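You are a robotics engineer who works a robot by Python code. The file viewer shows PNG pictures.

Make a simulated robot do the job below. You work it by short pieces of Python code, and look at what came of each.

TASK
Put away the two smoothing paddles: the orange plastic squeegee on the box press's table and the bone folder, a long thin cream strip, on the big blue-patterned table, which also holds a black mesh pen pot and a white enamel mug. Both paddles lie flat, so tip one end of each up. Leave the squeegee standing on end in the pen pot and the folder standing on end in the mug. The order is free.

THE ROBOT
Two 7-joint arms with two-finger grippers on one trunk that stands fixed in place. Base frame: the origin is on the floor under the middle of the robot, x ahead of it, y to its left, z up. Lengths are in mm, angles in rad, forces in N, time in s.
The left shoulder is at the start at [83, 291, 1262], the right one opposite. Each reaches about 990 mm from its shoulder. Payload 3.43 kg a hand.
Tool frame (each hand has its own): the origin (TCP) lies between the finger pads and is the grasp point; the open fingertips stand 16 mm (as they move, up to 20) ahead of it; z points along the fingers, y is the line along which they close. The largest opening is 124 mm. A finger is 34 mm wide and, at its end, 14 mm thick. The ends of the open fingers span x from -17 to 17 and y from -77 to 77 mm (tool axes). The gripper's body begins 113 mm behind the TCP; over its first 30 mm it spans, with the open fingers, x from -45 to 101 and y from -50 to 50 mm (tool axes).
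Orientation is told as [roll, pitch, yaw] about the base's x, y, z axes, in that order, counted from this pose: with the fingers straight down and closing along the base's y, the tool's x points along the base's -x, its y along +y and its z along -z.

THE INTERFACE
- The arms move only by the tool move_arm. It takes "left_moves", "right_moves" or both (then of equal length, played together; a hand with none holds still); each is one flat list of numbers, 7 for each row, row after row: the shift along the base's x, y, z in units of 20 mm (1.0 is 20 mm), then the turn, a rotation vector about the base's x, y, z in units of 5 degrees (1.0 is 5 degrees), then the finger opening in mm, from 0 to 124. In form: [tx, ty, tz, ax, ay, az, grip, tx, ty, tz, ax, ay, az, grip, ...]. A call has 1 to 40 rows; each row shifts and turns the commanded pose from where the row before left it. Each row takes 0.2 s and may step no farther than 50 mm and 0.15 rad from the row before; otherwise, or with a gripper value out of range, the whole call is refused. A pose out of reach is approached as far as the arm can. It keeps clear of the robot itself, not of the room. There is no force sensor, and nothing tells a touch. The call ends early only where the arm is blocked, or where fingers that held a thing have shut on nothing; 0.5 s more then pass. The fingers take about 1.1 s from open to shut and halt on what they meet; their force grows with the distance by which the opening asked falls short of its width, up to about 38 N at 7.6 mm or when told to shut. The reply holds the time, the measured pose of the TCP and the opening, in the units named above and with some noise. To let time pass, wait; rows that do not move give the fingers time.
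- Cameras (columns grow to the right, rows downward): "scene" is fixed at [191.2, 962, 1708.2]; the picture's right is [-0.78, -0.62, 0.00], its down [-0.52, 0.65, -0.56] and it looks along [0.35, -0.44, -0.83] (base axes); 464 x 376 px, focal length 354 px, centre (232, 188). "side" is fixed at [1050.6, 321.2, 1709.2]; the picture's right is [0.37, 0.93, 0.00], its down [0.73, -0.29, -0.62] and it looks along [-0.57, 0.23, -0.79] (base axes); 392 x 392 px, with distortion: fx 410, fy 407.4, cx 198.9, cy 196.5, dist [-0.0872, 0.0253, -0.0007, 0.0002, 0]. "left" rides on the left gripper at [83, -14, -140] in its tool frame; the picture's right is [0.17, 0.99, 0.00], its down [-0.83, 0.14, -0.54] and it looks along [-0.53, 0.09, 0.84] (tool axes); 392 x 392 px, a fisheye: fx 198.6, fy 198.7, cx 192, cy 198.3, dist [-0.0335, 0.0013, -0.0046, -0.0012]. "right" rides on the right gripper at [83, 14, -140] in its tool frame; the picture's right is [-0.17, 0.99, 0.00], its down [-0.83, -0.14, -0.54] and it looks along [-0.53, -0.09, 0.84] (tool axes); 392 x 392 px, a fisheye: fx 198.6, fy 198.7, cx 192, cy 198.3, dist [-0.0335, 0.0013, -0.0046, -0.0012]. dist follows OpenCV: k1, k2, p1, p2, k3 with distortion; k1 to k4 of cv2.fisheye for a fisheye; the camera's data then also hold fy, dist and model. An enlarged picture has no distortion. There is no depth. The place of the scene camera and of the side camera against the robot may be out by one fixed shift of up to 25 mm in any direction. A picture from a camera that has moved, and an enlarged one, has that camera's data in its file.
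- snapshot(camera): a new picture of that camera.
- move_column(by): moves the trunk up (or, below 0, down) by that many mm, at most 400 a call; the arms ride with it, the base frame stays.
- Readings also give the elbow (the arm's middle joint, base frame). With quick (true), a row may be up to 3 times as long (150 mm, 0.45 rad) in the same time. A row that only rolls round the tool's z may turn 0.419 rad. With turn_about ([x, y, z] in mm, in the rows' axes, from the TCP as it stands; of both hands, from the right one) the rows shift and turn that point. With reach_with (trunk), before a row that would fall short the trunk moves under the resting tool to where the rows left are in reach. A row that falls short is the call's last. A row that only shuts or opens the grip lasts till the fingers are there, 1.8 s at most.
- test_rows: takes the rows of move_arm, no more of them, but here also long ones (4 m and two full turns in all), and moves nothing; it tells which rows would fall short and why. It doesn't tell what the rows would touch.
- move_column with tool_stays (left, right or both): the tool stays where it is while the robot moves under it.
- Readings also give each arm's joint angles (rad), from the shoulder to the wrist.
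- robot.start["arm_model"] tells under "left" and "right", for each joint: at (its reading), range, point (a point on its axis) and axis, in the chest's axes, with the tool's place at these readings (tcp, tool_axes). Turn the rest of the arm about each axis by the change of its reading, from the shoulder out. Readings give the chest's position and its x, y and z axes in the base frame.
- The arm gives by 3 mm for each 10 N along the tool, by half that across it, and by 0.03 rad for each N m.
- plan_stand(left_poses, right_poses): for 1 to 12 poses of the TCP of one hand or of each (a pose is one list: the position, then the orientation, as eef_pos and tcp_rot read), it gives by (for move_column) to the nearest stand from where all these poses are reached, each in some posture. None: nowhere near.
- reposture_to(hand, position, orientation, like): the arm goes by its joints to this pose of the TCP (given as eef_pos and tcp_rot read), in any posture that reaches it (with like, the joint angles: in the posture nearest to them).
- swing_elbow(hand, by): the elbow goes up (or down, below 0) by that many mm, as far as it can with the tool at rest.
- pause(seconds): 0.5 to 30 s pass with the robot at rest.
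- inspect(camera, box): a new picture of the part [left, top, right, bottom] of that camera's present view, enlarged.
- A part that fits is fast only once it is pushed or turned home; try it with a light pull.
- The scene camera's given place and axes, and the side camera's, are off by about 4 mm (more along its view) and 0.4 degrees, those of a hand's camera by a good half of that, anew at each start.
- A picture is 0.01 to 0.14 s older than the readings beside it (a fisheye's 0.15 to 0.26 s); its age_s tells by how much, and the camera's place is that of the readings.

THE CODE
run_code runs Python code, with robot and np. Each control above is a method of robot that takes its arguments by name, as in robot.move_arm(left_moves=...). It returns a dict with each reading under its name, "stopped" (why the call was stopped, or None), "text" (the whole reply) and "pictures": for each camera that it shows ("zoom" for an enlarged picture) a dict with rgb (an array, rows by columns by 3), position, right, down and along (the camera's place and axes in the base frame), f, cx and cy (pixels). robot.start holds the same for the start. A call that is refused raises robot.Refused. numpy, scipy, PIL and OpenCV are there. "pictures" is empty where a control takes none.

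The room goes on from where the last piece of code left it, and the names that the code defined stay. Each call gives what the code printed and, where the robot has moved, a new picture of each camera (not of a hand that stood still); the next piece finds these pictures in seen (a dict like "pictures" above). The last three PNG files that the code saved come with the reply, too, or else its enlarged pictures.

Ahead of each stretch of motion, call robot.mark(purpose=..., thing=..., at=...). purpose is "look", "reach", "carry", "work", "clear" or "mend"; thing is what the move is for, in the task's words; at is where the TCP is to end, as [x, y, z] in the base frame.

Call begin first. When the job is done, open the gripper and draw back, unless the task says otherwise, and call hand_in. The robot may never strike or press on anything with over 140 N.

Request:
begin()

```text
The code runs in /workdir/runs/start0.
time: 0.0
left_eef_pos: [464.4, 536.3, 1180.1]
left_tcp_rot: [0.0, 0.0, -0.001]
left_gripper_width: 124.1
left_joint angles: [0.279, 2.307, 0.304, 1.798, -1.365, 0.684, 2.079]
left_elbow: [171.8, 571.9, 1514.8]
right_eef_pos: [431.9, 35.6, 1194.4]
right_tcp_rot: [0.001, 0.002, 0.001]
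right_gripper_width: 124.0
right_joint angles: [2.78, -0.028, -1.587, 1.66, -1.459, 0.682, -2.991]
right_elbow: [379.6, -248.4, 1508.0]
trunk travel left (down, up): [-418.0, 172.0]
chest position: [65.5, 1.0, 1271.3]
chest axes: [[0.8682, 0.0, -0.4963], [0.0, 1.0, 0.0], [0.4963, 0.0, 0.8682]]
at 0 s; pictures: scene, right, left, side
```

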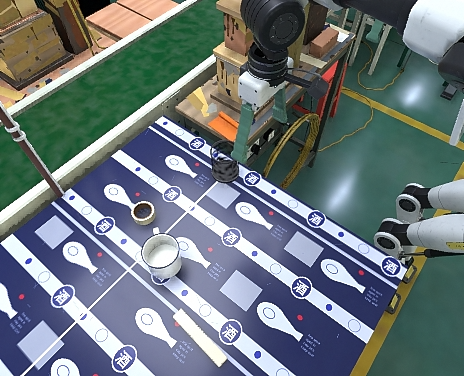

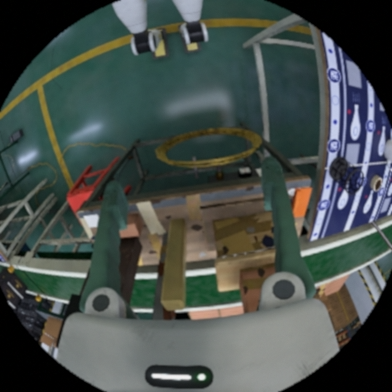

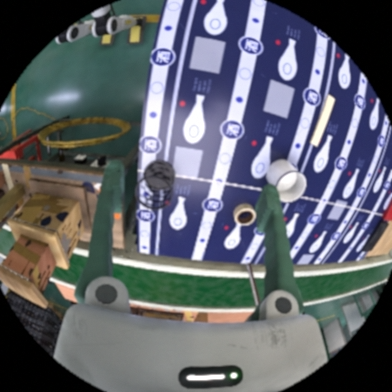

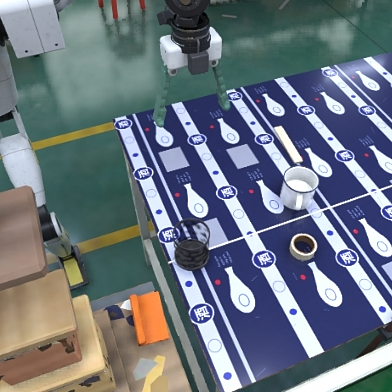

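```python
from PIL import Image
print(robot.start.keys())
for k,v in robot.start['pictures'].items():
    print(k,{a:b for a,b in v.items() if a!='rgb'})
print(robot.start['arm_model'])
Z={}
def zoom(name,cam,box,save=True):
    r=robot.inspect(camera=cam,box=box)
    p=r['pictures']['zoom']
    Z[name]=p
    print(name,p['rgb'].shape,{a:b for a,b in p.items() if a!='rgb'})
    if save: Image.fromarray(p['rgb']).save(name+'.png')
    return p
zoom('side_sq','side',[105,270,195,360])
zoom('scene_sq','scene',[190,90,270,170])
zoom('right_sq','right',[270,165,340,235])
```

```text
dict_keys(['stopped', 'text', 'time', 'left_eef_pos', 'left_tcp_rot', 'left_gripper_width', 'left_joint angles', 'left_elbow', 'right_eef_pos', 'right_tcp_rot', 'right_gripper_width', 'right_joint angles', 'right_elbow', 'trunk travel left (down, up)', 'chest position', 'chest axes', 'pictures', 'arm_model'])
scene {'position': array([ 191.2,  962. , 1708.2]), 'right': array([-0.7826, -0.6225,  0.    ]), 'down': array([-0.5161,  0.6488, -0.5592]), 'along': array([ 0.3481, -0.4376, -0.8291]), 'f': 353.6, 'cx': 232.0, 'cy': 188.0, 'age_s': 0.101}
right {'position': array([ 349.1,   51.5, 1335.7]), 'right': array([1.659e-01, 9.862e-01, 3.000e-04]), 'down': array([ 0.8303, -0.1399,  0.5396]), 'along': array([ 0.5321, -0.0893, -0.8419]), 'f': 198.6, 'cx': 192.0, 'cy': 198.3, 'fy': 198.7, 'dist': array([-0.0335,  0.0013, -0.0046, -0.0012]), 'model': 'fisheye', 'age_s': 0.242}
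left {'position': array([ 381.7,  522.3, 1323. ]), 'right': array([-1.659e-01,  9.861e-01, -5.000e-04]), 'down': array([0.8307, 0.14  , 0.5388]), 'along': array([ 0.5314,  0.089 , -0.8424]), 'f': 198.6, 'cx': 192.0, 'cy': 198.3, 'fy': 198.7, 'dist': array([-0.0335,  0.0013, -0.0046, -0.0012]), 'model': 'fisheye', 'age_s': 0.168}
side {'position': array([1050.6,  321.2, 1709.2]), 'right': array([0.3684, 0.9297, 0.    ]), 'down': array([ 0.733 , -0.2904, -0.6151]), 'along': array([-0.5719,  0.2266, -0.7884]), 'f': 410.0, 'cx': 198.9, 'cy': 196.5, 'fy': 407.4, 'dist': array([-0.0872,  0.0253, -0.0007,  0.0002,  0.    ]), 'model': 'radial', 'age_s': 0.105}
{'left': {'at': [0.2796, 2.30663, 0.30281, 1.79839, -1.36432, 0.68469, 2.07799], 'range': [[-1.15192, 2.96706], [-0.40143, 2.56563], [-2.56563, 2.56563], [0.03491, 2.51327], [-1.46608, 1.46608], [-2.00713, 2.00713], [-3.00197, 3.00197]], 'point': [[20.0, 216.0, 0.0], [20.0, 291.0, 0.0], [-1.4, 376.5, 74.5], [-23.8, 569.8, 263.5], [217.5, 491.9, 374.6], [269.8, 536.3, 332.9], [297.1, 536.3, 285.1]], 'axis': [[0.0, -1.0, 0.0], [0.9612, 0.0, 0.2759], [0.1852, -0.7413, -0.6452], [0.4819, 0.6407, -0.5978], [-0.0128, -0.677, -0.7359], [-0.7587, 0.486, -0.4338], [-0.4964, -0.0001, 0.8681]], 'slides': [False, False, False, False, False, False, False], 'tcp': [391.4, 536.3, 120.2], 'tool_axes': [[-0.8681, 0.0003, -0.4964], [0.0002, 1.0, 0.0002], [0.4964, 0.0001, -0.8681]]}, 'right': {'at': [2.78013, -0.02827, -1.5865, 1.66016, -1.45997, 0.6826, -2.99115], 'range': [[-1.15192, 2.96706], [-0.40143, 2.56563], [-2.56563, 2.56563], [0.03491, 2.51327], [-1.46608, 1.46608], [-2.00713, 2.00713], [-3.00197, 3.00197]], 'point': [[20.0, -216.1, 0.0], [20.0, -291.0, 0.0], [60.8, -287.7, 107.9], [156.2, -248.0, 358.8], [160.1, 28.7, 356.9], [234.5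, 36.3, 327.7], [261.8, 36.3, 280.0]], 'axis': [[0.0, -1.0, 0.0], [0.9354, 0.0, -0.3536], [0.3535, 0.0282, 0.935], [-0.9354, 0.0156, 0.3532], [0.3525, 0.1172, 0.9284], [-0.1302, 0.9886, -0.0754], [0.4968, -0.0008, -0.8679]], 'slides': [False, False, False, False, False, False, False], 'tcp': [356.2, 36.1, 115.1], 'tool_axes': [[-0.8679, -0.0006, -0.4968], [-0.0001, 1.0, -0.0009], [0.4968, -0.0008, -0.8679]]}}
side_sq (392, 392, 3) {'position': array([1050.6,  321.2, 1709.2]), 'right': array([0.3684, 0.9297, 0.    ]), 'down': array([ 0.733 , -0.2904, -0.6151]), 'along': array([-0.5719,  0.2266, -0.7884]), 'f': 1718.6, 'cx': 404.8, 'cy': -311.2, 'age_s': 0.105}
scene_sq (376, 464, 3) {'position': array([ 191.2,  962. , 1708.2]), 'right': array([-0.7826, -0.6225,  0.    ]), 'down': array([-0.5161,  0.6488, -0.5592]), 'along': array([ 0.3481, -0.4376, -0.8291]), 'f': 1661.9, 'cx': 241.4, 'cy': 460.6, 'age_s': 0.101}
right_sq (392, 392, 3) {'position': array([ 349.1,   51.5, 1335.7]), 'right': array([1.659e-01, 9.862e-01, 3.000e-04]), 'down': array([ 0.8303, -0.1399,  0.5396]), 'along': array([ 0.5321, -0.0893, -0.8419]), 'f': 709.9, 'cx': -296.1, 'cy': 187.7, 'age_s': 0.242}
at 0 s; pictures: side_sq.png, scene_sq.png, right_sq.png
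```

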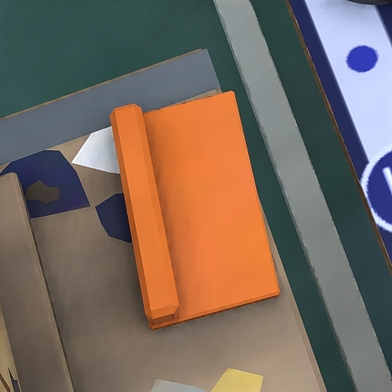

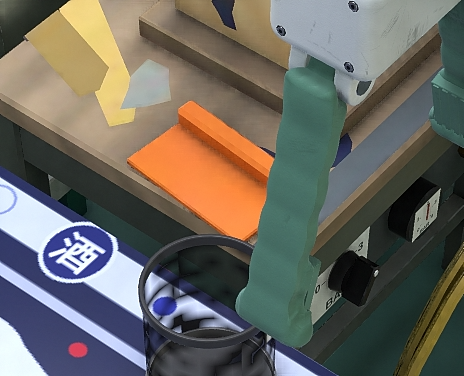

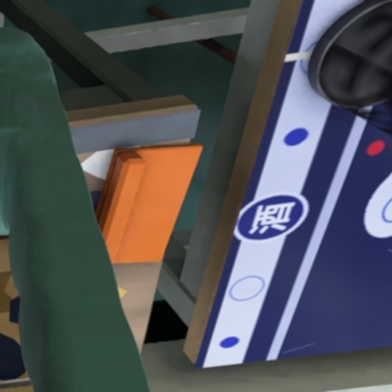

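```python
zoom('side_f','side',[255,115,325,185])
zoom('scene_f','scene',[160,295,240,375])
zoom('left_f','left',[295,85,360,150])
```

```text
side_f (392, 392, 3) {'position': array([1050.6,  321.2, 1709.2]), 'right': array([0.3684, 0.9297, 0.    ]), 'down': array([ 0.733 , -0.2904, -0.6151]), 'along': array([-0.5719,  0.2266, -0.7884]), 'f': 2253.8, 'cx': -309.0, 'cy': 455.8, 'age_s': 0.105}
scene_f (376, 464, 3) {'position': array([ 191.2,  962. , 1708.2]), 'right': array([-0.7826, -0.6225,  0.    ]), 'down': array([-0.5161,  0.6488, -0.5592]), 'along': array([ 0.3481, -0.4376, -0.8291]), 'f': 1661.9, 'cx': 382.4, 'cy': -502.9, 'age_s': 0.101}
left_f (392, 392, 3) {'position': array([ 381.7,  522.3, 1323. ]), 'right': array([-1.659e-01,  9.861e-01, -5.000e-04]), 'down': array([0.8307, 0.14  , 0.5388]), 'along': array([ 0.5314,  0.089 , -0.8424]), 'f': 427.0, 'cx': -253.2, 'cy': 472.4, 'age_s': 0.168}
at 0 s; pictures: side_f.png, scene_f.png, left_f.png
```

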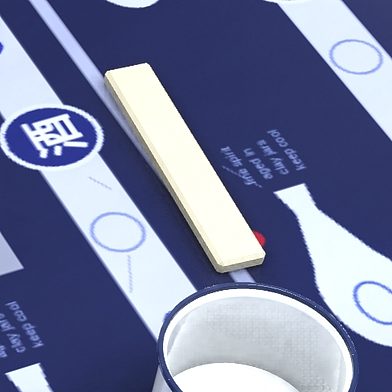

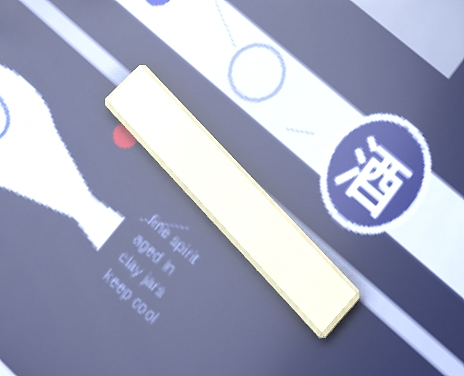

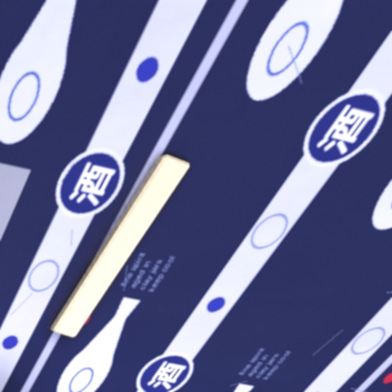

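```python
zoom('side_m','side',[265,155,335,225])
zoom('scene_m','scene',[122,220,202,290])
zoom('left_m','left',[255,150,320,215])
```

```text
side_m (392, 392, 3) {'position': array([1050.6,  321.2, 1709.2]), 'right': array([0.3684, 0.9297, 0.    ]), 'down': array([ 0.733 , -0.2904, -0.6151]), 'along': array([-0.5719,  0.2266, -0.7884]), 'f': 2256.5, 'cx': -364.9, 'cy': 232.1, 'age_s': 0.105}
scene_m (376, 464, 3) {'position': array([ 191.2,  962. , 1708.2]), 'right': array([-0.7826, -0.6225,  0.    ]), 'down': array([-0.5161,  0.6488, -0.5592]), 'along': array([ 0.3481, -0.4376, -0.8291]), 'f': 1899.3, 'cx': 608.0, 'cy': -171.9, 'age_s': 0.101}
left_m (392, 392, 3) {'position': array([ 381.7,  522.3, 1323. ]), 'right': array([-1.659e-01,  9.861e-01, -5.000e-04]), 'down': array([0.8307, 0.14  , 0.5388]), 'along': array([ 0.5314,  0.089 , -0.8424]), 'f': 855.2, 'cx': -282.7, 'cy': 280.0, 'age_s': 0.168}
at 0 s; pictures: side_m.png, scene_m.png, left_m.png
```

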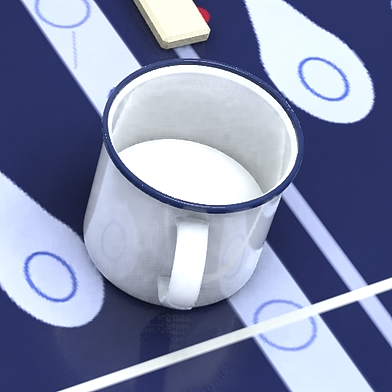

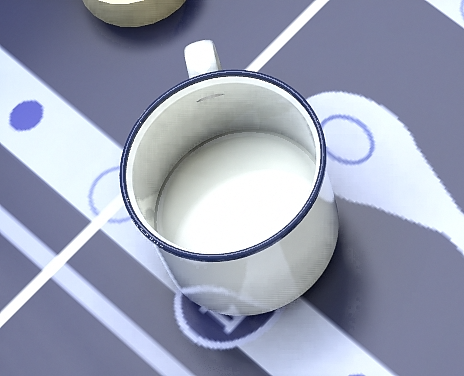

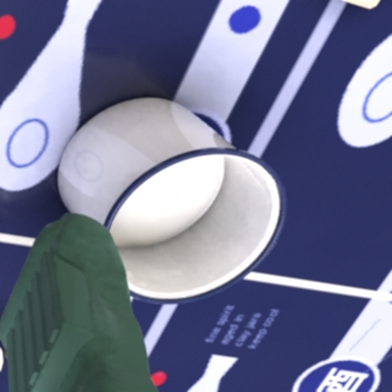

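```python
zoom('side_p','side',[157,208,227,278])
zoom('scene_p','scene',[190,130,260,190])
zoom('left_p','left',[127,150,192,215])
```

```text
side_p (392, 392, 3) {'position': array([1050.6,  321.2, 1709.2]), 'right': array([0.3684, 0.9297, 0.    ]), 'down': array([ 0.733 , -0.2904, -0.6151]), 'along': array([-0.5719,  0.2266, -0.7884]), 'f': 2270.1, 'cx': 234.5, 'cy': -64.4, 'age_s': 0.105}
scene_p (376, 464, 3) {'position': array([ 191.2,  962. , 1708.2]), 'right': array([-0.7826, -0.6225,  0.    ]), 'down': array([-0.5161,  0.6488, -0.5592]), 'along': array([ 0.3481, -0.4376, -0.8291]), 'f': 2215.8, 'cx': 275.9, 'cy': 363.5, 'age_s': 0.101}
left_p (392, 392, 3) {'position': array([ 381.7,  522.3, 1323. ]), 'right': array([-1.659e-01,  9.861e-01, -5.000e-04]), 'down': array([0.8307, 0.14  , 0.5388]), 'along': array([ 0.5314,  0.089 , -0.8424]), 'f': 1122.7, 'cx': 391.8, 'cy': 292.1, 'age_s': 0.168}
at 0 s; pictures: side_p.png, scene_p.png, left_p.png
```

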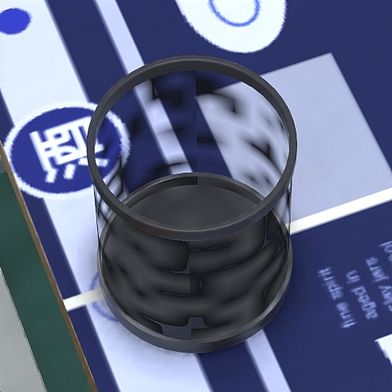

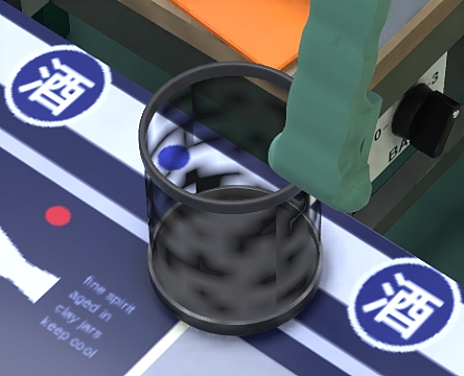

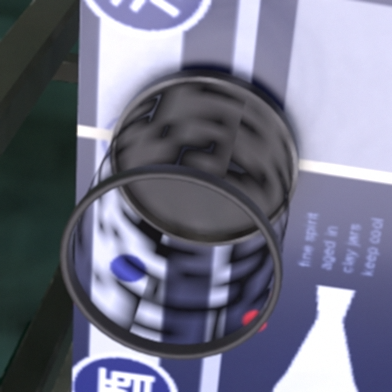

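```python
import cv2
np.set_printoptions(precision=1,suppress=True)
def ray(p,uv):
    u,v=uv
    if p.get('model')=='fisheye':
        K=np.array([[p['f'],0,p['cx']],[0,p['fy'],p['cy']],[0,0,1]])
        x,y=cv2.fisheye.undistortPoints(np.array([[[u,v]]],float),K,np.array(p['dist']))[0,0]
    elif p.get('model')=='radial':
        K=np.array([[p['f'],0,p['cx']],[0,p['fy'],p['cy']],[0,0,1]])
        x,y=cv2.undistortPoints(np.array([[[u,v]]],float),K,np.array(p['dist']))[0,0]
    else:
        x=(u-p['cx'])/p['f'];y=(v-p['cy'])/p['f']
    d=x*np.array(p['right'])+y*np.array(p['down'])+np.array(p['along'])
    return np.array(p['position'],float),d/np.linalg.norm(d)
def proj(p,X,off=0):
    X=np.atleast_2d(X)-np.array(p['position'])-off
    c=np.stack([X@p['right'],X@p['down'],X@p['along']],1)
    if p.get('model')=='fisheye':
        r=np.hypot(c[:,0],c[:,1]);th=np.arctan2(r,c[:,2]);k=p['dist']
        td=th*(1+k[0]*th**2+k[1]*th**4+k[2]*th**6+k[3]*th**8)
        return np.stack([p['cx']+p['f']*td*c[:,0]/r,p['cy']+p['fy']*td*c[:,1]/r],1)
    if p.get('model')=='radial':
        K=np.array([[p['f'],0,p['cx']],[0,p['fy'],p['cy']],[0,0,1]])
        return cv2.projectPoints(c,np.zeros(3),np.zeros(3),K,np.array(p['dist']))[0][:,0]
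    return np.stack([p['cx']+p['f']*c[:,0]/c[:,2],p['cy']+p['f']*c[:,1]/c[:,2]],1)
def tri(*obs):
    A=np.zeros((3,3));b=np.zeros(3);R=[]
    for n,uv in obs:
        o,d=ray(Z[n] if isinstance(n,str) else n,uv);M=np.eye(3)-np.outer(d,d);A+=M;b+=M@o;R.append((o,M))
    X=np.linalg.solve(A,b)
    return X,np.array([np.linalg.norm(M@(X-o)) for o,M in R])
def onz(n,uv,z):
    o,d=ray(Z[n] if isinstance(n,str) else n,uv);return o+d*(z-o[2])/d[2]
print('folder')
for a,b,c in [((106,71),(359,292),(164,155)),((148,63),(321,333),(190,163)),((220,265),(144,66),(53,329)),((265,256),(106,101),(74,336))]:
    print(tri(('side_f',a),('scene_f',b)),tri(('side_f',a),('scene_f',b),('left_f',c)))
print('sq')
for a,b,c in [((233,92),(248,239),(202,146)),((279,292),(128,160),(163,262))]:
    print(tri(('side_sq',a),('scene_sq',b)),tri(('side_sq',a),('scene_sq',b),('right_sq',c)))
print(tri(('side_sq',(176,308)),('scene_sq',(179,109))),tri(('side_sq',(149,313)),('scene_sq',(190,101))))
print('mug',tri(('side_m',(203,136)),('scene_m',(223,166))),tri(('side_m',(203,136)),('scene_m',(223,166)),('left_m',(194,226))))
print('pot',tri(('side_p',(192,147)),('scene_p',(230,138))),tri(('side_p',(192,147)),('scene_p',(230,138)),('left_p',(172,262))))
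print('potbase',tri(('side_p',(195,258)),('scene_p',(235,255))),tri(('side_p',(195,258)),('scene_p',(235,255)),('left_p',(205,158))))
for k in ['scene','side','left','right']:
    Z[k+'0']=robot.start['pictures'][k]
zoom('side_w','side',[100,80,392,392])
zoom('scene_w','scene',[60,100,400,376])
zoom('left_w','left',[120,60,320,260])
```

```text
folder
(array([277.1, 871.3, 869. ]), array([0.1, 0.1])) (array([282.4, 870.3, 868.9]), array([4.1, 5.3, 8.5]))
(array([280. , 895.4, 869.3]), array([0.1, 0.1])) (array([284.8, 894.7, 869.7]), array([3.3, 4.9, 7.6]))
(array([424.8, 857.9, 867.5]), array([0.1, 0.1])) (array([431.2, 855.7, 869.7]), array([3.9, 7. , 9.8]))
(array([427.9, 882. , 867.7]), array([0., 0.])) (array([434.2, 880. , 870.4]), array([3.5, 7.1, 9.5]))
sq
(array([654. , 377.9, 867. ]), array([3.2, 3.2])) (array([658.7, 376.6, 871.7]), array([3.4, 7.7, 8.1]))
(array([763.8, 368.8, 865.8]), array([0.1, 0.1])) (array([767.9, 367.4, 871.6]), array([2.3, 7.1, 8.5]))
(array([757.9, 319.8, 880.5]), array([0.1, 0.1])) (array([756.2, 308. , 880.8]), array([1.2, 1.2]))
mug (array([534.8, 799.4, 938.8]), array([0.2, 0.2])) (array([540.5, 796.7, 942.4]), array([2.8, 7.2, 8.7]))
pot (array([596.6, 483.8, 956.5]), array([0.6, 0.6])) (array([601.2, 481.4, 962.5]), array([1.3, 7.7, 8.2]))
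potbase (array([596.4, 483.4, 870.3]), array([0.1, 0.1])) (array([600.8, 481.2, 875.9]), array([1.5, 7.1, 7.9]))
side_w (392, 392, 3) {'position': array([1050.6,  321.2, 1709.2]), 'right': array([0.4, 0.9, 0. ]), 'down': array([ 0.7, -0.3, -0.6]), 'along': array([-0.6,  0.2, -0.8]), 'f': 495.2, 'cx': 140.2, 'cy': 145.0, 'age_s': 0.105}
scene_w (376, 464, 3) {'position': array([ 191.2,  962. , 1708.2]), 'right': array([-0.8, -0.6,  0. ]), 'down': array([-0.5,  0.6, -0.6]), 'along': array([ 0.3, -0.4, -0.8]), 'f': 481.7, 'cx': 234.7, 'cy': 119.9, 'age_s': 0.101}
left_w (392, 392, 3) {'position': array([ 381.7,  522.3, 1323. ]), 'right': array([-0.2,  1. , -0. ]), 'down': array([0.8, 0.1, 0.5]), 'along': array([ 0.5,  0.1, -0.8]), 'f': 261.1, 'cx': 124.8, 'cy': 289.5, 'age_s': 0.168}
at 0 s; pictures: side_w.png, scene_w.png, left_w.png
```

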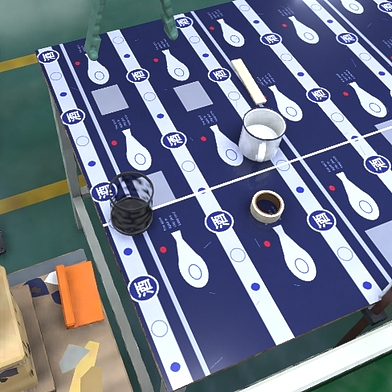

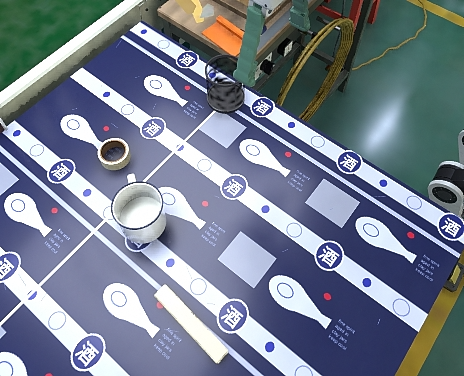

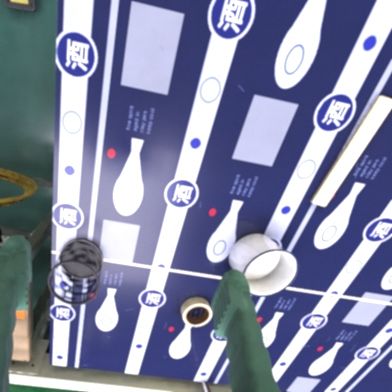

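```python
zoom('side_g','side',[135,15,255,135])
zoom('scene_g','scene',[205,50,335,180])
zoom('right_w','right',[190,130,340,280])
```

```text
side_g (392, 392, 3) {'position': array([1050.6,  321.2, 1709.2]), 'right': array([0.4, 0.9, 0. ]), 'down': array([ 0.7, -0.3, -0.6]), 'along': array([-0.6,  0.2, -0.8]), 'f': 1296.1, 'cx': 208.6, 'cy': 587.9, 'age_s': 0.105}
scene_g (376, 464, 3) {'position': array([ 191.2,  962. , 1708.2]), 'right': array([-0.8, -0.6,  0. ]), 'down': array([-0.5,  0.6, -0.6]), 'along': array([ 0.3, -0.4, -0.8]), 'f': 1022.7, 'cx': 122.1, 'cy': 399.1, 'age_s': 0.101}
right_w (392, 392, 3) {'position': array([ 349.1,   51.5, 1335.7]), 'right': array([0.2, 1. , 0. ]), 'down': array([ 0.8, -0.1,  0.5]), 'along': array([ 0.5, -0.1, -0.8]), 'f': 370.2, 'cx': 3.8, 'cy': 175.6, 'age_s': 0.242}
at 0 s; pictures: side_g.png, scene_g.png, right_w.png
```

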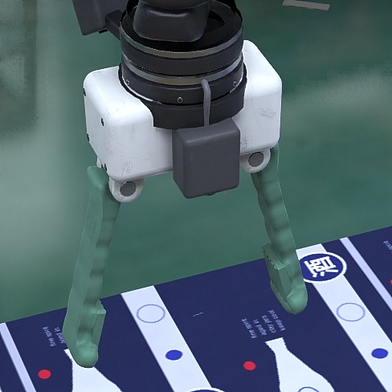

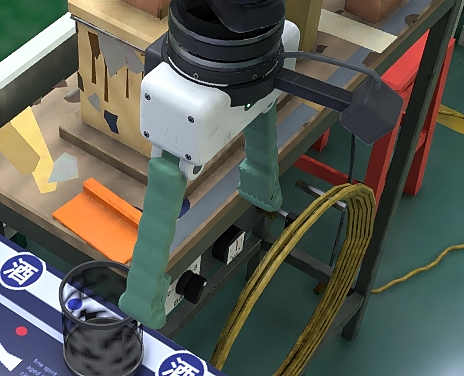

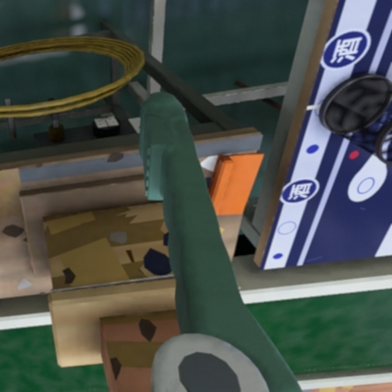

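```python
from scipy import ndimage as ndi
from scipy.optimize import least_squares
from scipy.spatial.transform import Rotation as Rot
def blobs(p,kind):
    im=p['rgb'].astype(float);r,g,b=im[...,0],im[...,1],im[...,2]
    if kind=='red': m=(r-g>55)&(r-b>25)&(b-g>-12)
    else: m=(b-r>62)&(b-g>62)&(b>125)
    m=ndi.binary_opening(m,iterations=1)
    L,n=ndi.label(m);out=[]
    for i,s in enumerate(ndi.find_objects(L)):
        mm=L[s]==i+1;a=mm.sum()
        if a<25 or a>3000: continue
        if s[0].start==0 or s[1].start==0 or s[0].stop==m.shape[0] or s[1].stop==m.shape[1]: continue
        if a/mm.size<0.55: continue
        ys,xs=np.nonzero(mm);out.append((xs.mean()+s[1].start,ys.mean()+s[0].start,a))
    return out
def tiles(cam,x0,y0,x1,y1,s,step):
    T=[]
    for x in range(x0,x1-s+step,step):
        for y in range(y0,y1-s+step,step):
            xx=min(x,x1-s);yy=min(y,y1-s)
            try: T.append(robot.inspect(camera=cam,box=[xx,yy,xx+s,yy+s])['pictures']['zoom'])
            except robot.Refused as e: print(cam,xx,yy,e)
    return T
TT={'side':tiles('side',110,70,392,392,110,90),'scene':tiles('scene',0,110,410,376,110,90),'left':tiles('left',135,20,345,260,80,65),'right':tiles('right',305,50,385,240,80,55)}
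D={}
for c,T in TT.items():
    D[c]=[]
    for p in T:
        for kind in ['red','blue']:
            for u,v,a in blobs(p,kind):
                X=onz(p,(u,v),860 if c in('side','scene') else 868)
                D[c].append((kind,X,ray(p,(u,v))[1],a))
    print(c,len(D[c]))
    for k,X,d,a in sorted(D[c],key=lambda t:(t[0],round(t[1][1]/50),t[1][0])): print('  ',k,X,a)
Image.fromarray(TT['right'][1]['rgb']).save('t.png')
```

```text
side 50
   blue [ 85.2 472.  860. ] 134
   blue [101.3 453.5 860. ] 107
   blue [226. 452. 860.] 221
   blue [443.2 451.5 860. ] 310
   blue [659.9 451.  860. ] 471
   blue [733.  454.4 860. ] 45
   blue [877.1 450.6 860. ] 626
   blue [635.9 534.3 860. ] 25
   blue [636.7 534.1 860. ] 28
   blue [637.1 554.7 860. ] 44
   blue [637.3 554.5 860. ] 41
   blue [156.2 639.  860. ] 178
   blue [373.  638.7 860. ] 243
   blue [373.1 638.6 860. ] 242
   blue [373.1 638.6 860. ] 251
   blue [373.2 638.7 860. ] 252
   blue [586.4 638.3 860. ] 168
   blue [662.4 642.3 860. ] 26
   blue [662.5 642.2 860. ] 28
   blue [806.9 637.8 860. ] 475
   blue [806.9 637.8 860. ] 475
   blue [806.9 637.9 860. ] 456
   blue [806.9 637.9 860. ] 494
   blue [102.  824.9 860. ] 112
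   blue [661.1 824.3 860. ] 350
   blue [878.2 824.  860. ] 472
   blue [878.2 824.1 860. ] 462
   blue [227.2 825.2 860. ] 178
   blue [638.7 927.5 860. ] 37
   blue [ 157.5 1011.5  860. ] 157
   blue [ 157.6 1011.5  860. ] 148
   blue [ 374.5 1011.3  860. ] 194
   blue [ 587.6 1010.9  860. ] 134
   blue [ 104.4 1201.1  860. ] 32
   blue [ 228.9 1197.7  860. ] 137
   blue [ 159.2 1384.2  860. ] 115
   red [135.9 514.8 860. ] 115
   red [407.9 514.2 860. ] 173
   red [680.3 513.6 860. ] 264
   red [680.3 513.7 860. ] 259
   red [196.9 701.2 860. ] 103
   red [197.1 701.1 860. ] 102
   red [469.2 700.7 860. ] 157
   red [741.4 700.2 860. ] 228
   red [741.5 700.2 860. ] 237
   red [137.2 888.1 860. ] 86
   red [681.6 887.2 860. ] 186
   red [ 198.3 1073.9  860. ] 79
   red [ 470.3 1073.5  860. ] 117
   red [ 138.9 1260.6  860. ] 50
scene 42
   blue [228.1 450.2 860. ] 303
   blue [228.1 450.2 860. ] 302
   blue [446.1 450.  860. ] 231
   blue [446.1 450.  860. ] 234
   blue [663.8 450.4 860. ] 171
   blue [881.  449.8 860. ] 149
   blue [157.5 637.6 860. ] 438
   blue [157.5 637.6 860. ] 439
   blue [375.7 637.4 860. ] 315
   blue [810.9 637.  860. ] 202
   blue [228.7 824.5 860. ] 530
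   blue [447.1 824.1 860. ] 348
   blue [447.1 824.2 860. ] 358
   blue [447.1 824.2 860. ] 351
   blue [447.2 824.1 860. ] 355
   blue [664.9 823.9 860. ] 296
   blue [665.  823.9 860. ] 300
   blue [882.5 823.5 860. ] 242
   blue [ 449.2 1016.4  860. ] 32
   blue [ 812.5 1011.1  860. ] 351
   red [137.4 512.9 860. ] 224
   red [137.4 512.9 860. ] 224
   red [137.5 512.9 860. ] 223
   red [137.5 512.9 860. ] 225
   red [410.8 512.7 860. ] 162
   red [410.8 512.6 860. ] 165
   red [410.9 512.6 860. ] 165
   red [410.9 512.6 860. ] 162
   red [683.8 512.4 860. ] 122
   red [683.9 512.5 860. ] 123
   red [198.5 700.  860. ] 257
   red [198.5 699.9 860. ] 255
   red [198.5 700.  860. ] 253
   red [472.1 699.6 860. ] 158
   red [472.1 699.7 860. ] 160
   red [745.3 699.3 860. ] 132
   red [411.9 888.6 860. ] 168
   red [411.9 888.7 860. ] 156
   red [685.4 887.1 860. ] 185
   red [685.5 887.  860. ] 185
   red [ 747.  1074.1  860. ] 237
   red [ 747.  1074.1  860. ] 231
left 44
   blue [242.7 445.9 868. ] 699
   blue [315.7 449.4 868. ] 27
   blue [392.6 432.3 868. ] 25
   blue [459.9 445.3 868. ] 674
   blue [677.7 442.7 868. ] 333
   blue [892.3 443.9 868. ] 269
   blue [172.7 633.  868. ] 220
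   blue [172.7 633.  868. ] 641
   blue [246.3 635.7 868. ] 27
   blue [390.1 632.4 868. ] 758
   blue [462.6 636.  868. ] 30
   blue [602.6 631.3 868. ] 216
   blue [602.8 631.5 868. ] 204
   blue [677.7 641.3 868. ] 33
   blue [822.2 630.7 868. ] 310
   blue [244.  818.4 868. ] 121
   blue [461.1 817.6 868. ] 205
   blue [461.1 817.6 868. ] 357
   blue [892.  815.1 868. ] 199
   blue [ 174.3 1004.9  868. ] 156
   blue [ 391.2 1003.7  868. ] 249
   blue [ 603.3 1002.2  868. ] 95
   blue [ 603.4 1002.6  868. ] 88
   blue [ 822.7 1001.   868. ] 106
   blue [ 245.7 1190.   868. ] 92
   blue [ 304.7 1191.5  868. ] 69
   blue [ 677.4 1186.4  868. ] 155
   blue [ 677.8 1187.4  868. ] 148
   blue [ 892.8 1185.6  868. ] 79
   red [424.9 507.9 868. ] 515
   red [693.9 504.1 868. ] 98
   red [694.2 504.3 868. ] 98
   red [213.5 694.9 868. ] 105
   red [213.8 695.1 868. ] 289
   red [486.  694.1 868. ] 305
   red [756.7 692.5 868. ] 199
   red [757.  692.6 868. ] 189
   red [154.  881.6 868. ] 125
   red [696.3 879.2 868. ] 90
   red [696.8 879.4 868. ] 85
   red [ 215.2 1066.9  868. ] 82
   red [ 486.7 1065.2  868. ] 110
   red [ 757.2 1063.1  868. ] 86
   red [ 757.6 1063.6  868. ] 81
right 21
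   blue [241.1 447.  868. ] 105
   blue [241.5 447.3 868. ] 169
   blue [457.3 446.5 868. ] 34
   blue [457.5 446.  868. ] 61
   blue [673.  445.6 868. ] 95
   blue [887.3 444.7 868. ] 38
   blue [387.5 632.2 868. ] 95
   blue [598.9 631.3 868. ] 50
   blue [817.1 630.  868. ] 60
   blue [457.8 815.9 868. ] 76
   blue [457.8 815.1 868. ] 44
   blue [672.5 814.8 868. ] 111
   blue [886.9 813.5 868. ] 50
   red [151.2 510.  868. ] 203
   red [151.2 509.7 868. ] 143
   red [422.3 508.4 868. ] 52
   red [422.5 508.1 868. ] 37
   red [692.9 507.5 868. ] 57
   red [482.1 692.7 868. ] 27
   red [482.7 692.9 868. ] 37
   red [752.3 691.9 868. ] 52
at 0 s; pictures: t.png
```

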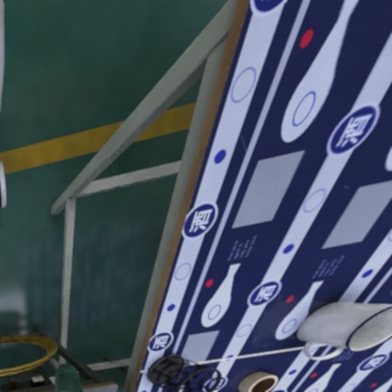

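```python
def Rtool(rpy):
    return Rot.from_euler('xyz',rpy).as_matrix()@np.diag([-1.,1,-1])
# landmarks in approx true frame
LM=[]
for y,xs in [(445,[242,460,677,893]),(632,[173,390,822]),(817,[244,461,677,892]),(1003,[174,391,823])]:
    for x in xs: LM.append(('blue',np.array([x,y,868.])))
for y,xs in [(507,[152,425,696]),(694,[213,486,757]),(880,[154,696]),(1065,[215,487,757])]:
    for x in xs: LM.append(('red',np.array([x,y,868.])))
OBS=[] # cam, pos, Rcam(3x3 cols right,down,along), dir in cam frame, landmark idx
def camR(p):
    R=np.stack([p['right'],p['down'],p['along']],1).astype(float)
    U,S,V=np.linalg.svd(R);return U@V
for c in D:
    p=TT[c][0];R=camR(p)
    off=np.array([14,-6,8]) if c in('side','scene') else 0
    for i,(k,L) in enumerate(LM):
        cand=[(a,d) for kk,X,d,a in D[c] if kk==k and np.linalg.norm((X+off-L)[:2])<9]
        if not cand: continue
        if c=='left' and abs(L[0]-685)<15 and L[1]<520: continue
        a,d=max(cand,key=lambda t:t[0])
        OBS.append((c,np.array(p['position']),R,R.T@d,i))
CAMS=['side','scene','left','right']
def unpack(x):
    sh=x[:3];zt=x[3];ce={c:(x[4+6*i:7+6*i],x[7+6*i:10+6*i]) for i,c in enumerate(CAMS)}
    P=x[28:].reshape(-1,2);return sh,zt,ce,P
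def res(x):
    sh,zt,ce,P=unpack(x);r=[sh/15]
    for c in CAMS:
        f=c in('side','scene')
        r+=[ce[c][0]/(np.array([2.3,2.3,4]) if f else np.array([1.3,1.3,2.])),ce[c][1]/np.radians(0.25 if f else 0.14)]
    dR={c:Rot.from_rotvec(ce[c][1]).as_matrix() for c in CAMS}
    for c,o,R,d,i in OBS:
        oo=o+R@ce[c][0]+(sh if c in('side','scene') else 0)
        v=np.r_[P[i],zt]-oo;v/=np.linalg.norm(v)
        r.append((v-R@dR[c]@d)/(0.0005 if c in('side','scene') else 0.0012))
    return np.concatenate(r)
x0=np.r_[14,-6,8,868,np.zeros(24),np.array([L[:2] for k,L in LM]).ravel()]
sol=least_squares(res,x0,loss='soft_l1',x_scale='jac')
sh,zt,ce,P=unpack(sol.x)
cov=np.linalg.inv(sol.jac.T@sol.jac);sd=np.sqrt(np.diag(cov))
print(sh,zt,sd[:4],sol.cost,len(OBS))
for c in CAMS: print(c,ce[c][0],np.degrees(ce[c][1]).round(2).tolist())
print(P)
def corr(p,c):
    q=dict(p);R=camR(p);q['position']=np.array(p['position'])+R@ce[c][0]+(sh if c in('side','scene') else 0)
    R=R@Rot.from_rotvec(ce[c][1]).as_matrix();q['right'],q['down'],q['along']=R.T
    return q
def C(n):
    c=[k for k in CAMS if n.startswith(k)][0];return corr(Z[n],c)
from PIL import ImageDraw
def over(n,lines=[],pts=[],s=2,name=None):
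    p=C(n);im=Image.fromarray(p['rgb']);im=im.resize((im.width*s,im.height*s),Image.BICUBIC);d=ImageDraw.Draw(im)
    for L in lines:
        uv=(proj(p,np.array(L))+0.5)*s-0.5;d.line([tuple(a) for a in uv],fill=(255,0,255),width=1)
    for X in pts:
        u,v=(proj(p,X)[0]+0.5)*s-0.5;d.ellipse([u-2,v-2,u+2,v+2],fill=(255,0,0))
    im.save((name or n+'_o')+'.png')
T0=np.array(robot.start['left_eef_pos'])
ls=[[T0+[sx*17,s*y,-16] for sx,y in [(-1,62),(1,62),(1,77),(-1,77),(-1,62)]] for s in(-1,1)]
over('side_g',ls);over('scene_g',ls)
```

```text
[14.4 -4.3  1. ] 869.327879981794 [2.8 2.5 3.1 2.1] 4.779636794279346 77
side [-0.3 -0.5 -1. ] [0.14, 0.01, -0.03]
scene [-0.5  0.1  1.8] [0.21, 0.09, 0.0]
left [ 0.2 -0.7  0.2] [-0.11, 0.1, -0.0]
right [-0.   0.7 -0.2] [-0.15, 0.06, 0.12]
[[ 243.7  447.2]
 [ 459.8  446.7]
 [ 675.5  446.4]
 [ 891.1  445.8]
 [ 173.9  633.3]
 [ 390.   632.8]
 [ 821.2  631.8]
 [ 244.5  818.3]
 [ 460.7  817.8]
 [ 676.3  817.2]
 [ 891.9  816.6]
 [ 174.6 1004. ]
 [ 390.9 1003.5]
 [ 822.2 1002.3]
 [ 154.   509.7]
 [ 424.8  509. ]
 [ 695.6  508.4]
 [ 214.5  695. ]
 [ 485.5  694.4]
 [ 756.1  693.6]
 [ 154.6  881.1]
 [ 696.4  879.7]
 [ 215.3 1066. ]
 [ 486.2 1065.2]
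 [ 757.1 1064.6]]
at 0 s; pictures: side_g_o.png, scene_g_o.png
```

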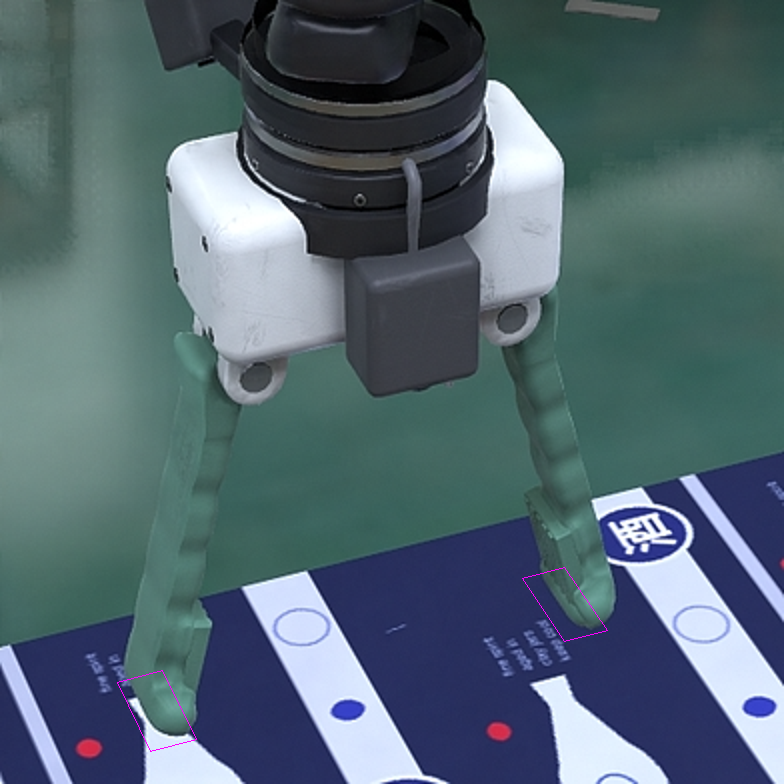

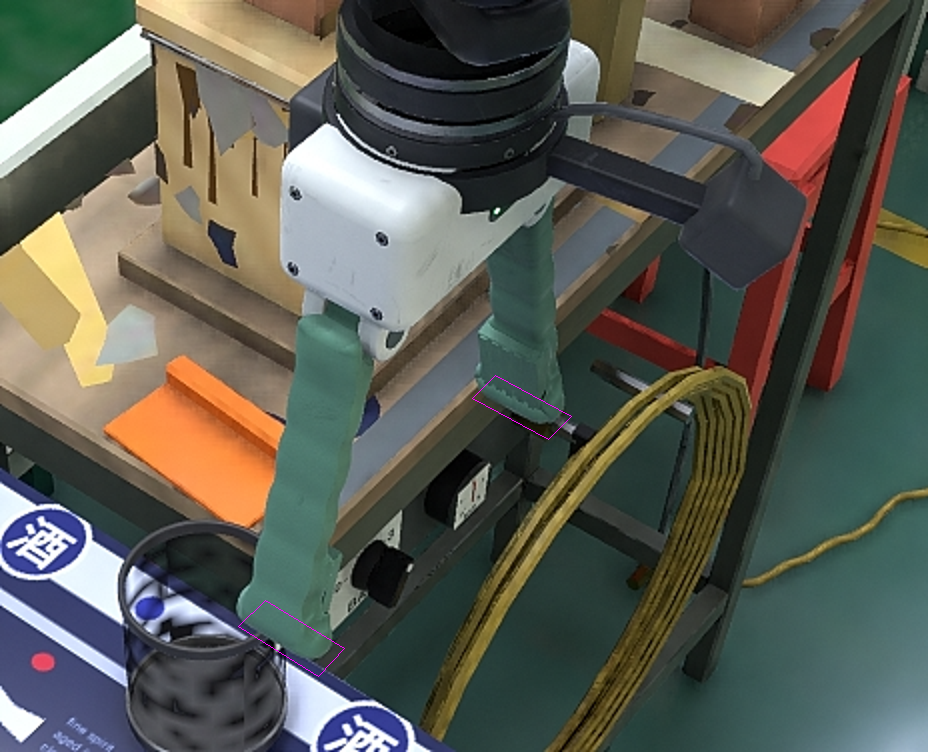

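```python
def ctri(*obs): return tri(*[(C(n),uv) for n,uv in obs])
print('folder')
for a,b,c in [((106,71),(359,292),(164,155)),((148,63),(321,333),(190,163)),((220,265),(144,66),(55,330)),((265,256),(106,101),(74,336))]:
    print(ctri(('side_f',a),('scene_f',b),('left_f',c)))
print('sq')
for a,b,c in [((233,92),(248,239),(202,146)),((279,292),(128,160),(163,262))]:
    print(ctri(('side_sq',a),('scene_sq',b)),ctri(('side_sq',a),('right_sq',c)))
print(ctri(('side_sq',(176,308)),('scene_sq',(179,109))),ctri(('side_sq',(149,313)),('scene_sq',(190,101))))
print('mug',ctri(('side_m',(203,136)),('scene_m',(223,166)),('left_m',(194,226))))
print('pot',ctri(('side_p',(192,147)),('scene_p',(230,138)),('left_p',(172,262))))
print('potbase',ctri(('side_p',(195,258)),('scene_p',(235,255)),('left_p',(205,158))))
def big(n,s=2):
    im=Image.fromarray(Z[n]['rgb']);im.resize((im.width*s,im.height*s),Image.BICUBIC).save(n+'.png')
def zoom(name,cam,box,s=2):
    p=robot.inspect(camera=cam,box=box)['pictures']['zoom'];Z[name]=p
    if s: big(name,s)
    return p
zoom('side_sq2','side',[118,285,184,351],3)
zoom('scene_sq2','scene',[200,100,265,153],2)
zoom('side_pr','side',[0,180,212,392],2)
```

```text
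folder
(array([292.5, 864.5, 876.4]), array([0.7, 0.1, 0.6]))
(array([294.9, 888.7, 877.2]), array([0.9, 0.6, 1.1]))
(array([439.8, 851.7, 876. ]), array([0.7, 1.1, 1.2]))
(array([442.7, 875.4, 875.7]), array([0.6, 0.9, 0.5]))
sq
(array([667.9, 373.4, 873.5]), array([3.9, 3.9])) (array([670.3, 376.4, 873.1]), array([0.1, 0.1]))
(array([777.2, 364.2, 872.3]), array([0.7, 0.7])) (array([778.6, 365. , 875.9]), array([0.5, 0.5]))
(array([771.4, 315.4, 887. ]), array([0.7, 0.7])) (array([769.7, 303.6, 887.2]), array([0.4, 0.4]))
mug (array([548.5, 793.8, 945.4]), array([0.7, 0.7, 0.9]))
pot (array([610.4, 478.5, 961.9]), array([0.4, 0.5, 0.8]))
potbase (array([609.8, 478.3, 875.8]), array([0.8, 0.9, 1.1]))
at 0 s; pictures: side_sq2.png, scene_sq2.png, side_pr.png
```

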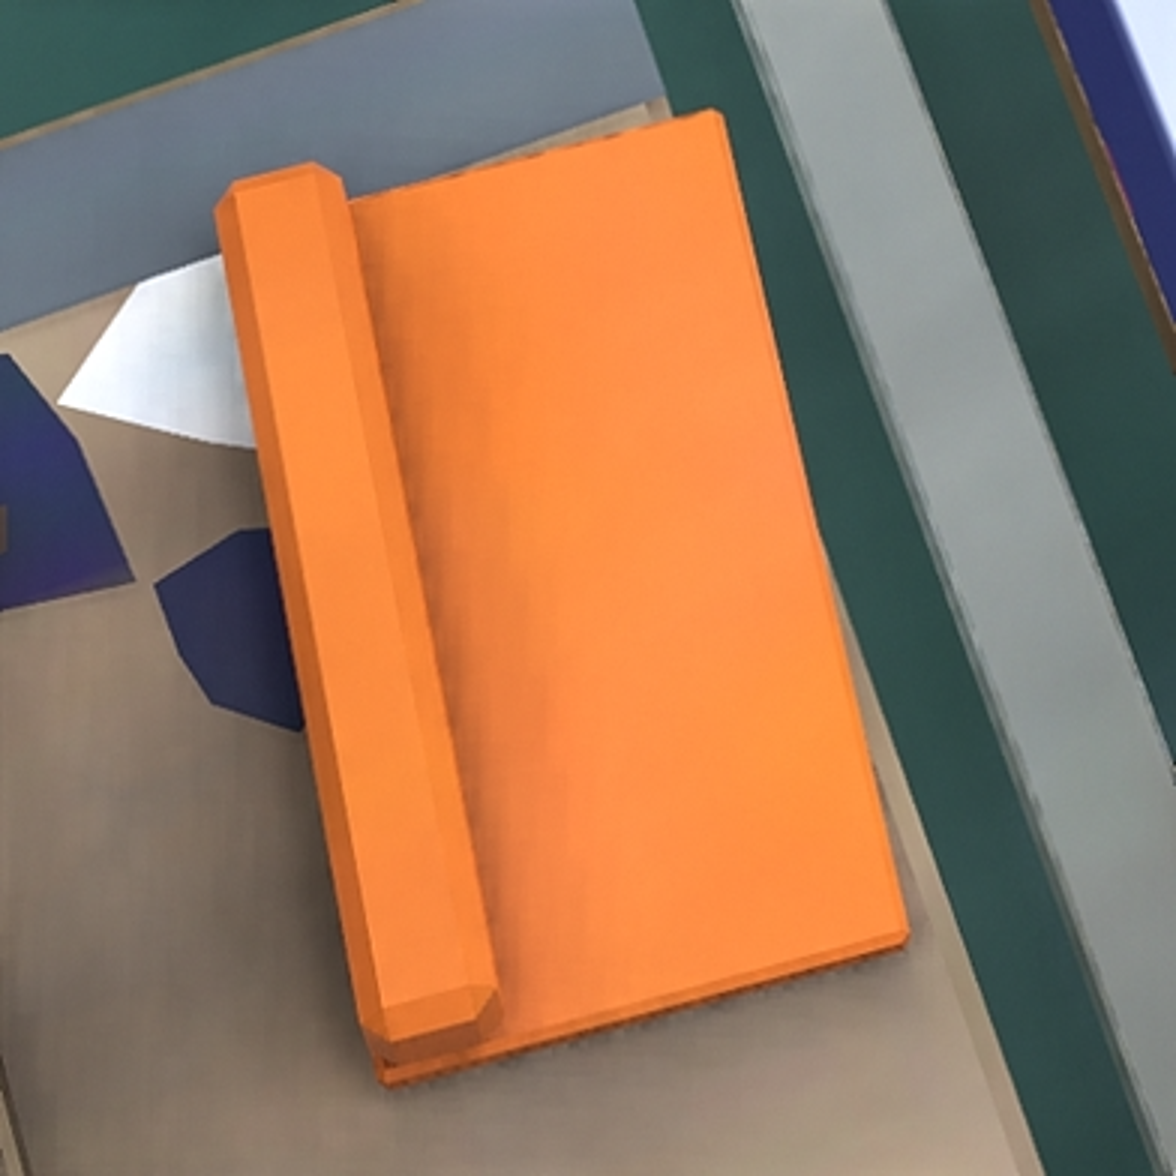

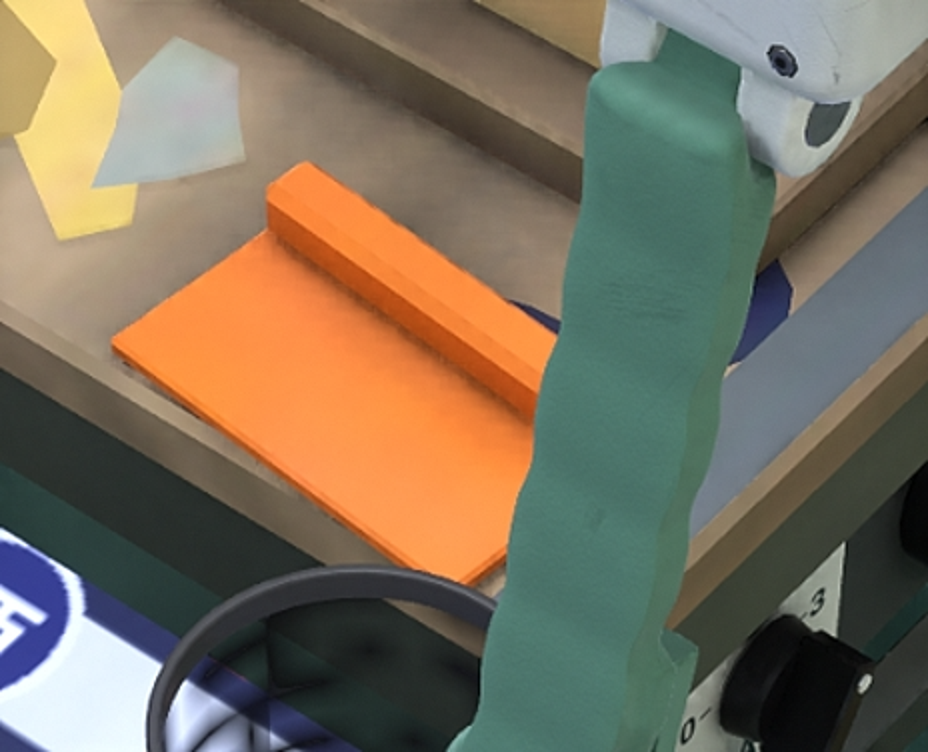

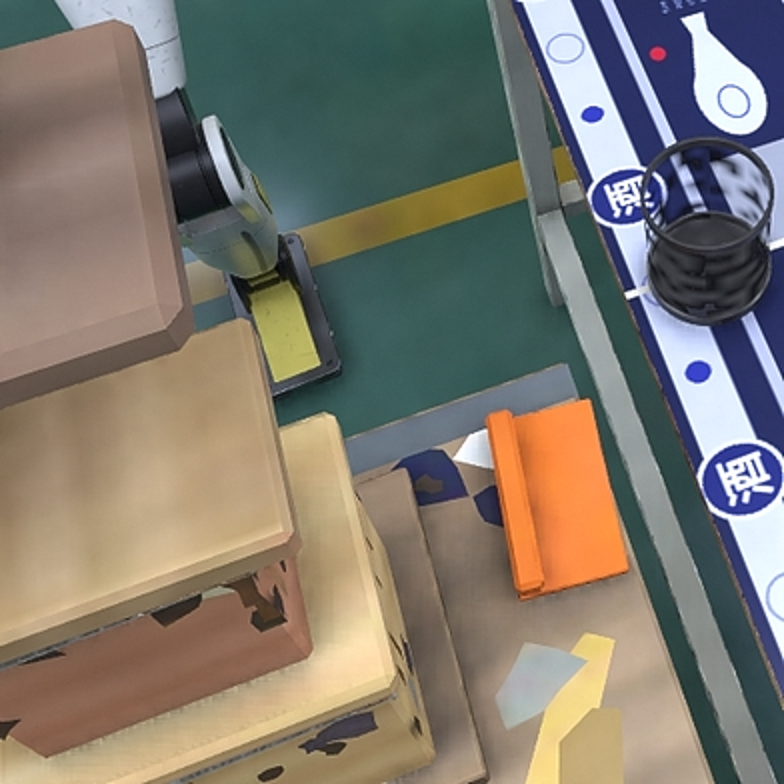

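```python
def b(uv,s): return ((uv[0]+0.5)/s-0.5,(uv[1]+0.5)/s-0.5)
p=C('side_sq2')
for nm,uv,z in [('blade near L',(722,110),873),('blade far L',(908,938),873),('blade far R',(378,1075),873),('rib top near R',(232,182),887),('rib top near L',(314,163),887),('rib top far R',(381,1008),887),('rib top far L',(473,984),887),('rib side R far',(360,1028),884),('rib side L far',(495,992),884),('rib side R near',(215,205),884),('rib side L near',(343,178),884),('table edge',(660,100),870),('table edge',(1025,1170),870),('front edge',(0,330),870),('front2',(0,145),870)]:
    print(nm,onz(p,b(uv,3),z))
print(ctri(('side_sq2',b((908,938),3)),('scene_sq2',b((112,343),2))))
print(ctri(('side_sq2',b((381,1008),3)),('scene_sq2',b((308,162),2))))
print('decal',ctri(('side_pr',b((587,659),2)),('scene_sq2',b((92,187),2))),ctri(('side_pr',b((528,643),2)),('scene_sq2',b((244,161),2))),ctri(('side_pr',b((614,639),2)),('scene_sq2',b((60,240),2))))
# rims
for n,pts,z in [('side_p',[(87,148),(297,147),(192,55),(192,240),(94,148),(289,147)],962),('scene_p',[(138,135),(230,62),(230,214),(147,135)],962),('left_p',[(61,255),(283,268),(68,255),(276,268)],962)]:
    print(n,[np.linalg.norm(onz(C(n),uv,z)[:2]-[610.2,478.4]).round(1) for uv in pts])
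for n,pts,z in [('side_m',[(102,125),(304,150),(110,125),(296,150)],945.4),('scene_m',[(120,175),(327,155),(128,175),(318,155)],945.4)]:
    print(n,[np.linalg.norm(onz(C(n),uv,z)[:2]-[548.5,793.8]).round(1) for uv in pts])
zoom('scene_pr','scene',[160,0,360,162],2)
zoom('left_pr','left',[0,150,150,300],2)
zoom('right_pr','right',[150,170,330,350],2)
```

```text
blade near L [669.7 376.9 873. ]
blade far L [778.4 364.6 873. ]
blade far R [770.7 301.6 873. ]
rib top near R [663.  315.9 887. ]
rib top near L [664.3 326.2 887. ]
rib top far R [768.4 304.3 887. ]
rib top far L [769.6 315.  887. ]
rib side R far [768.6 301.3 884. ]
rib side L far [770.4 317.2 884. ]
rib side R near [663.7 313.1 884. ]
rib side L near [666.1 329.  884. ]
table edge [664.1 370.2 870. ]
table edge [808.  368.7 870. ]
front edge [663.2 283.4 870. ]
front2 [638.9 289.7 870. ]
(array([777.7, 364.4, 871.8]), array([0.4, 0.4]))
(array([768.6, 304. , 888.3]), array([0.4, 0.4]))
decal (array([815.6, 327.1, 869.9]), array([0., 0.])) (array([794.3, 298.2, 868.9]), array([1., 1.])) (array([810.6, 344.5, 869.1]), array([0.1, 0.1]))
side_p [np.float64(40.5), np.float64(41.6), np.float64(43.9), np.float64(41.8), np.float64(37.7), np.float64(38.5)]
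scene_p [np.float64(41.1), np.float64(44.3), np.float64(42.1), np.float64(37.2)]
left_p [np.float64(41.7), np.float64(41.1), np.float64(39.1), np.float64(38.5)]
side_m [np.float64(44.6), np.float64(44.6), np.float64(41.0), np.float64(41.1)]
scene_m [np.float64(43.7), np.float64(45.4), np.float64(40.2), np.float64(41.5)]
at 0 s; pictures: scene_pr.png, left_pr.png, right_pr.png
```

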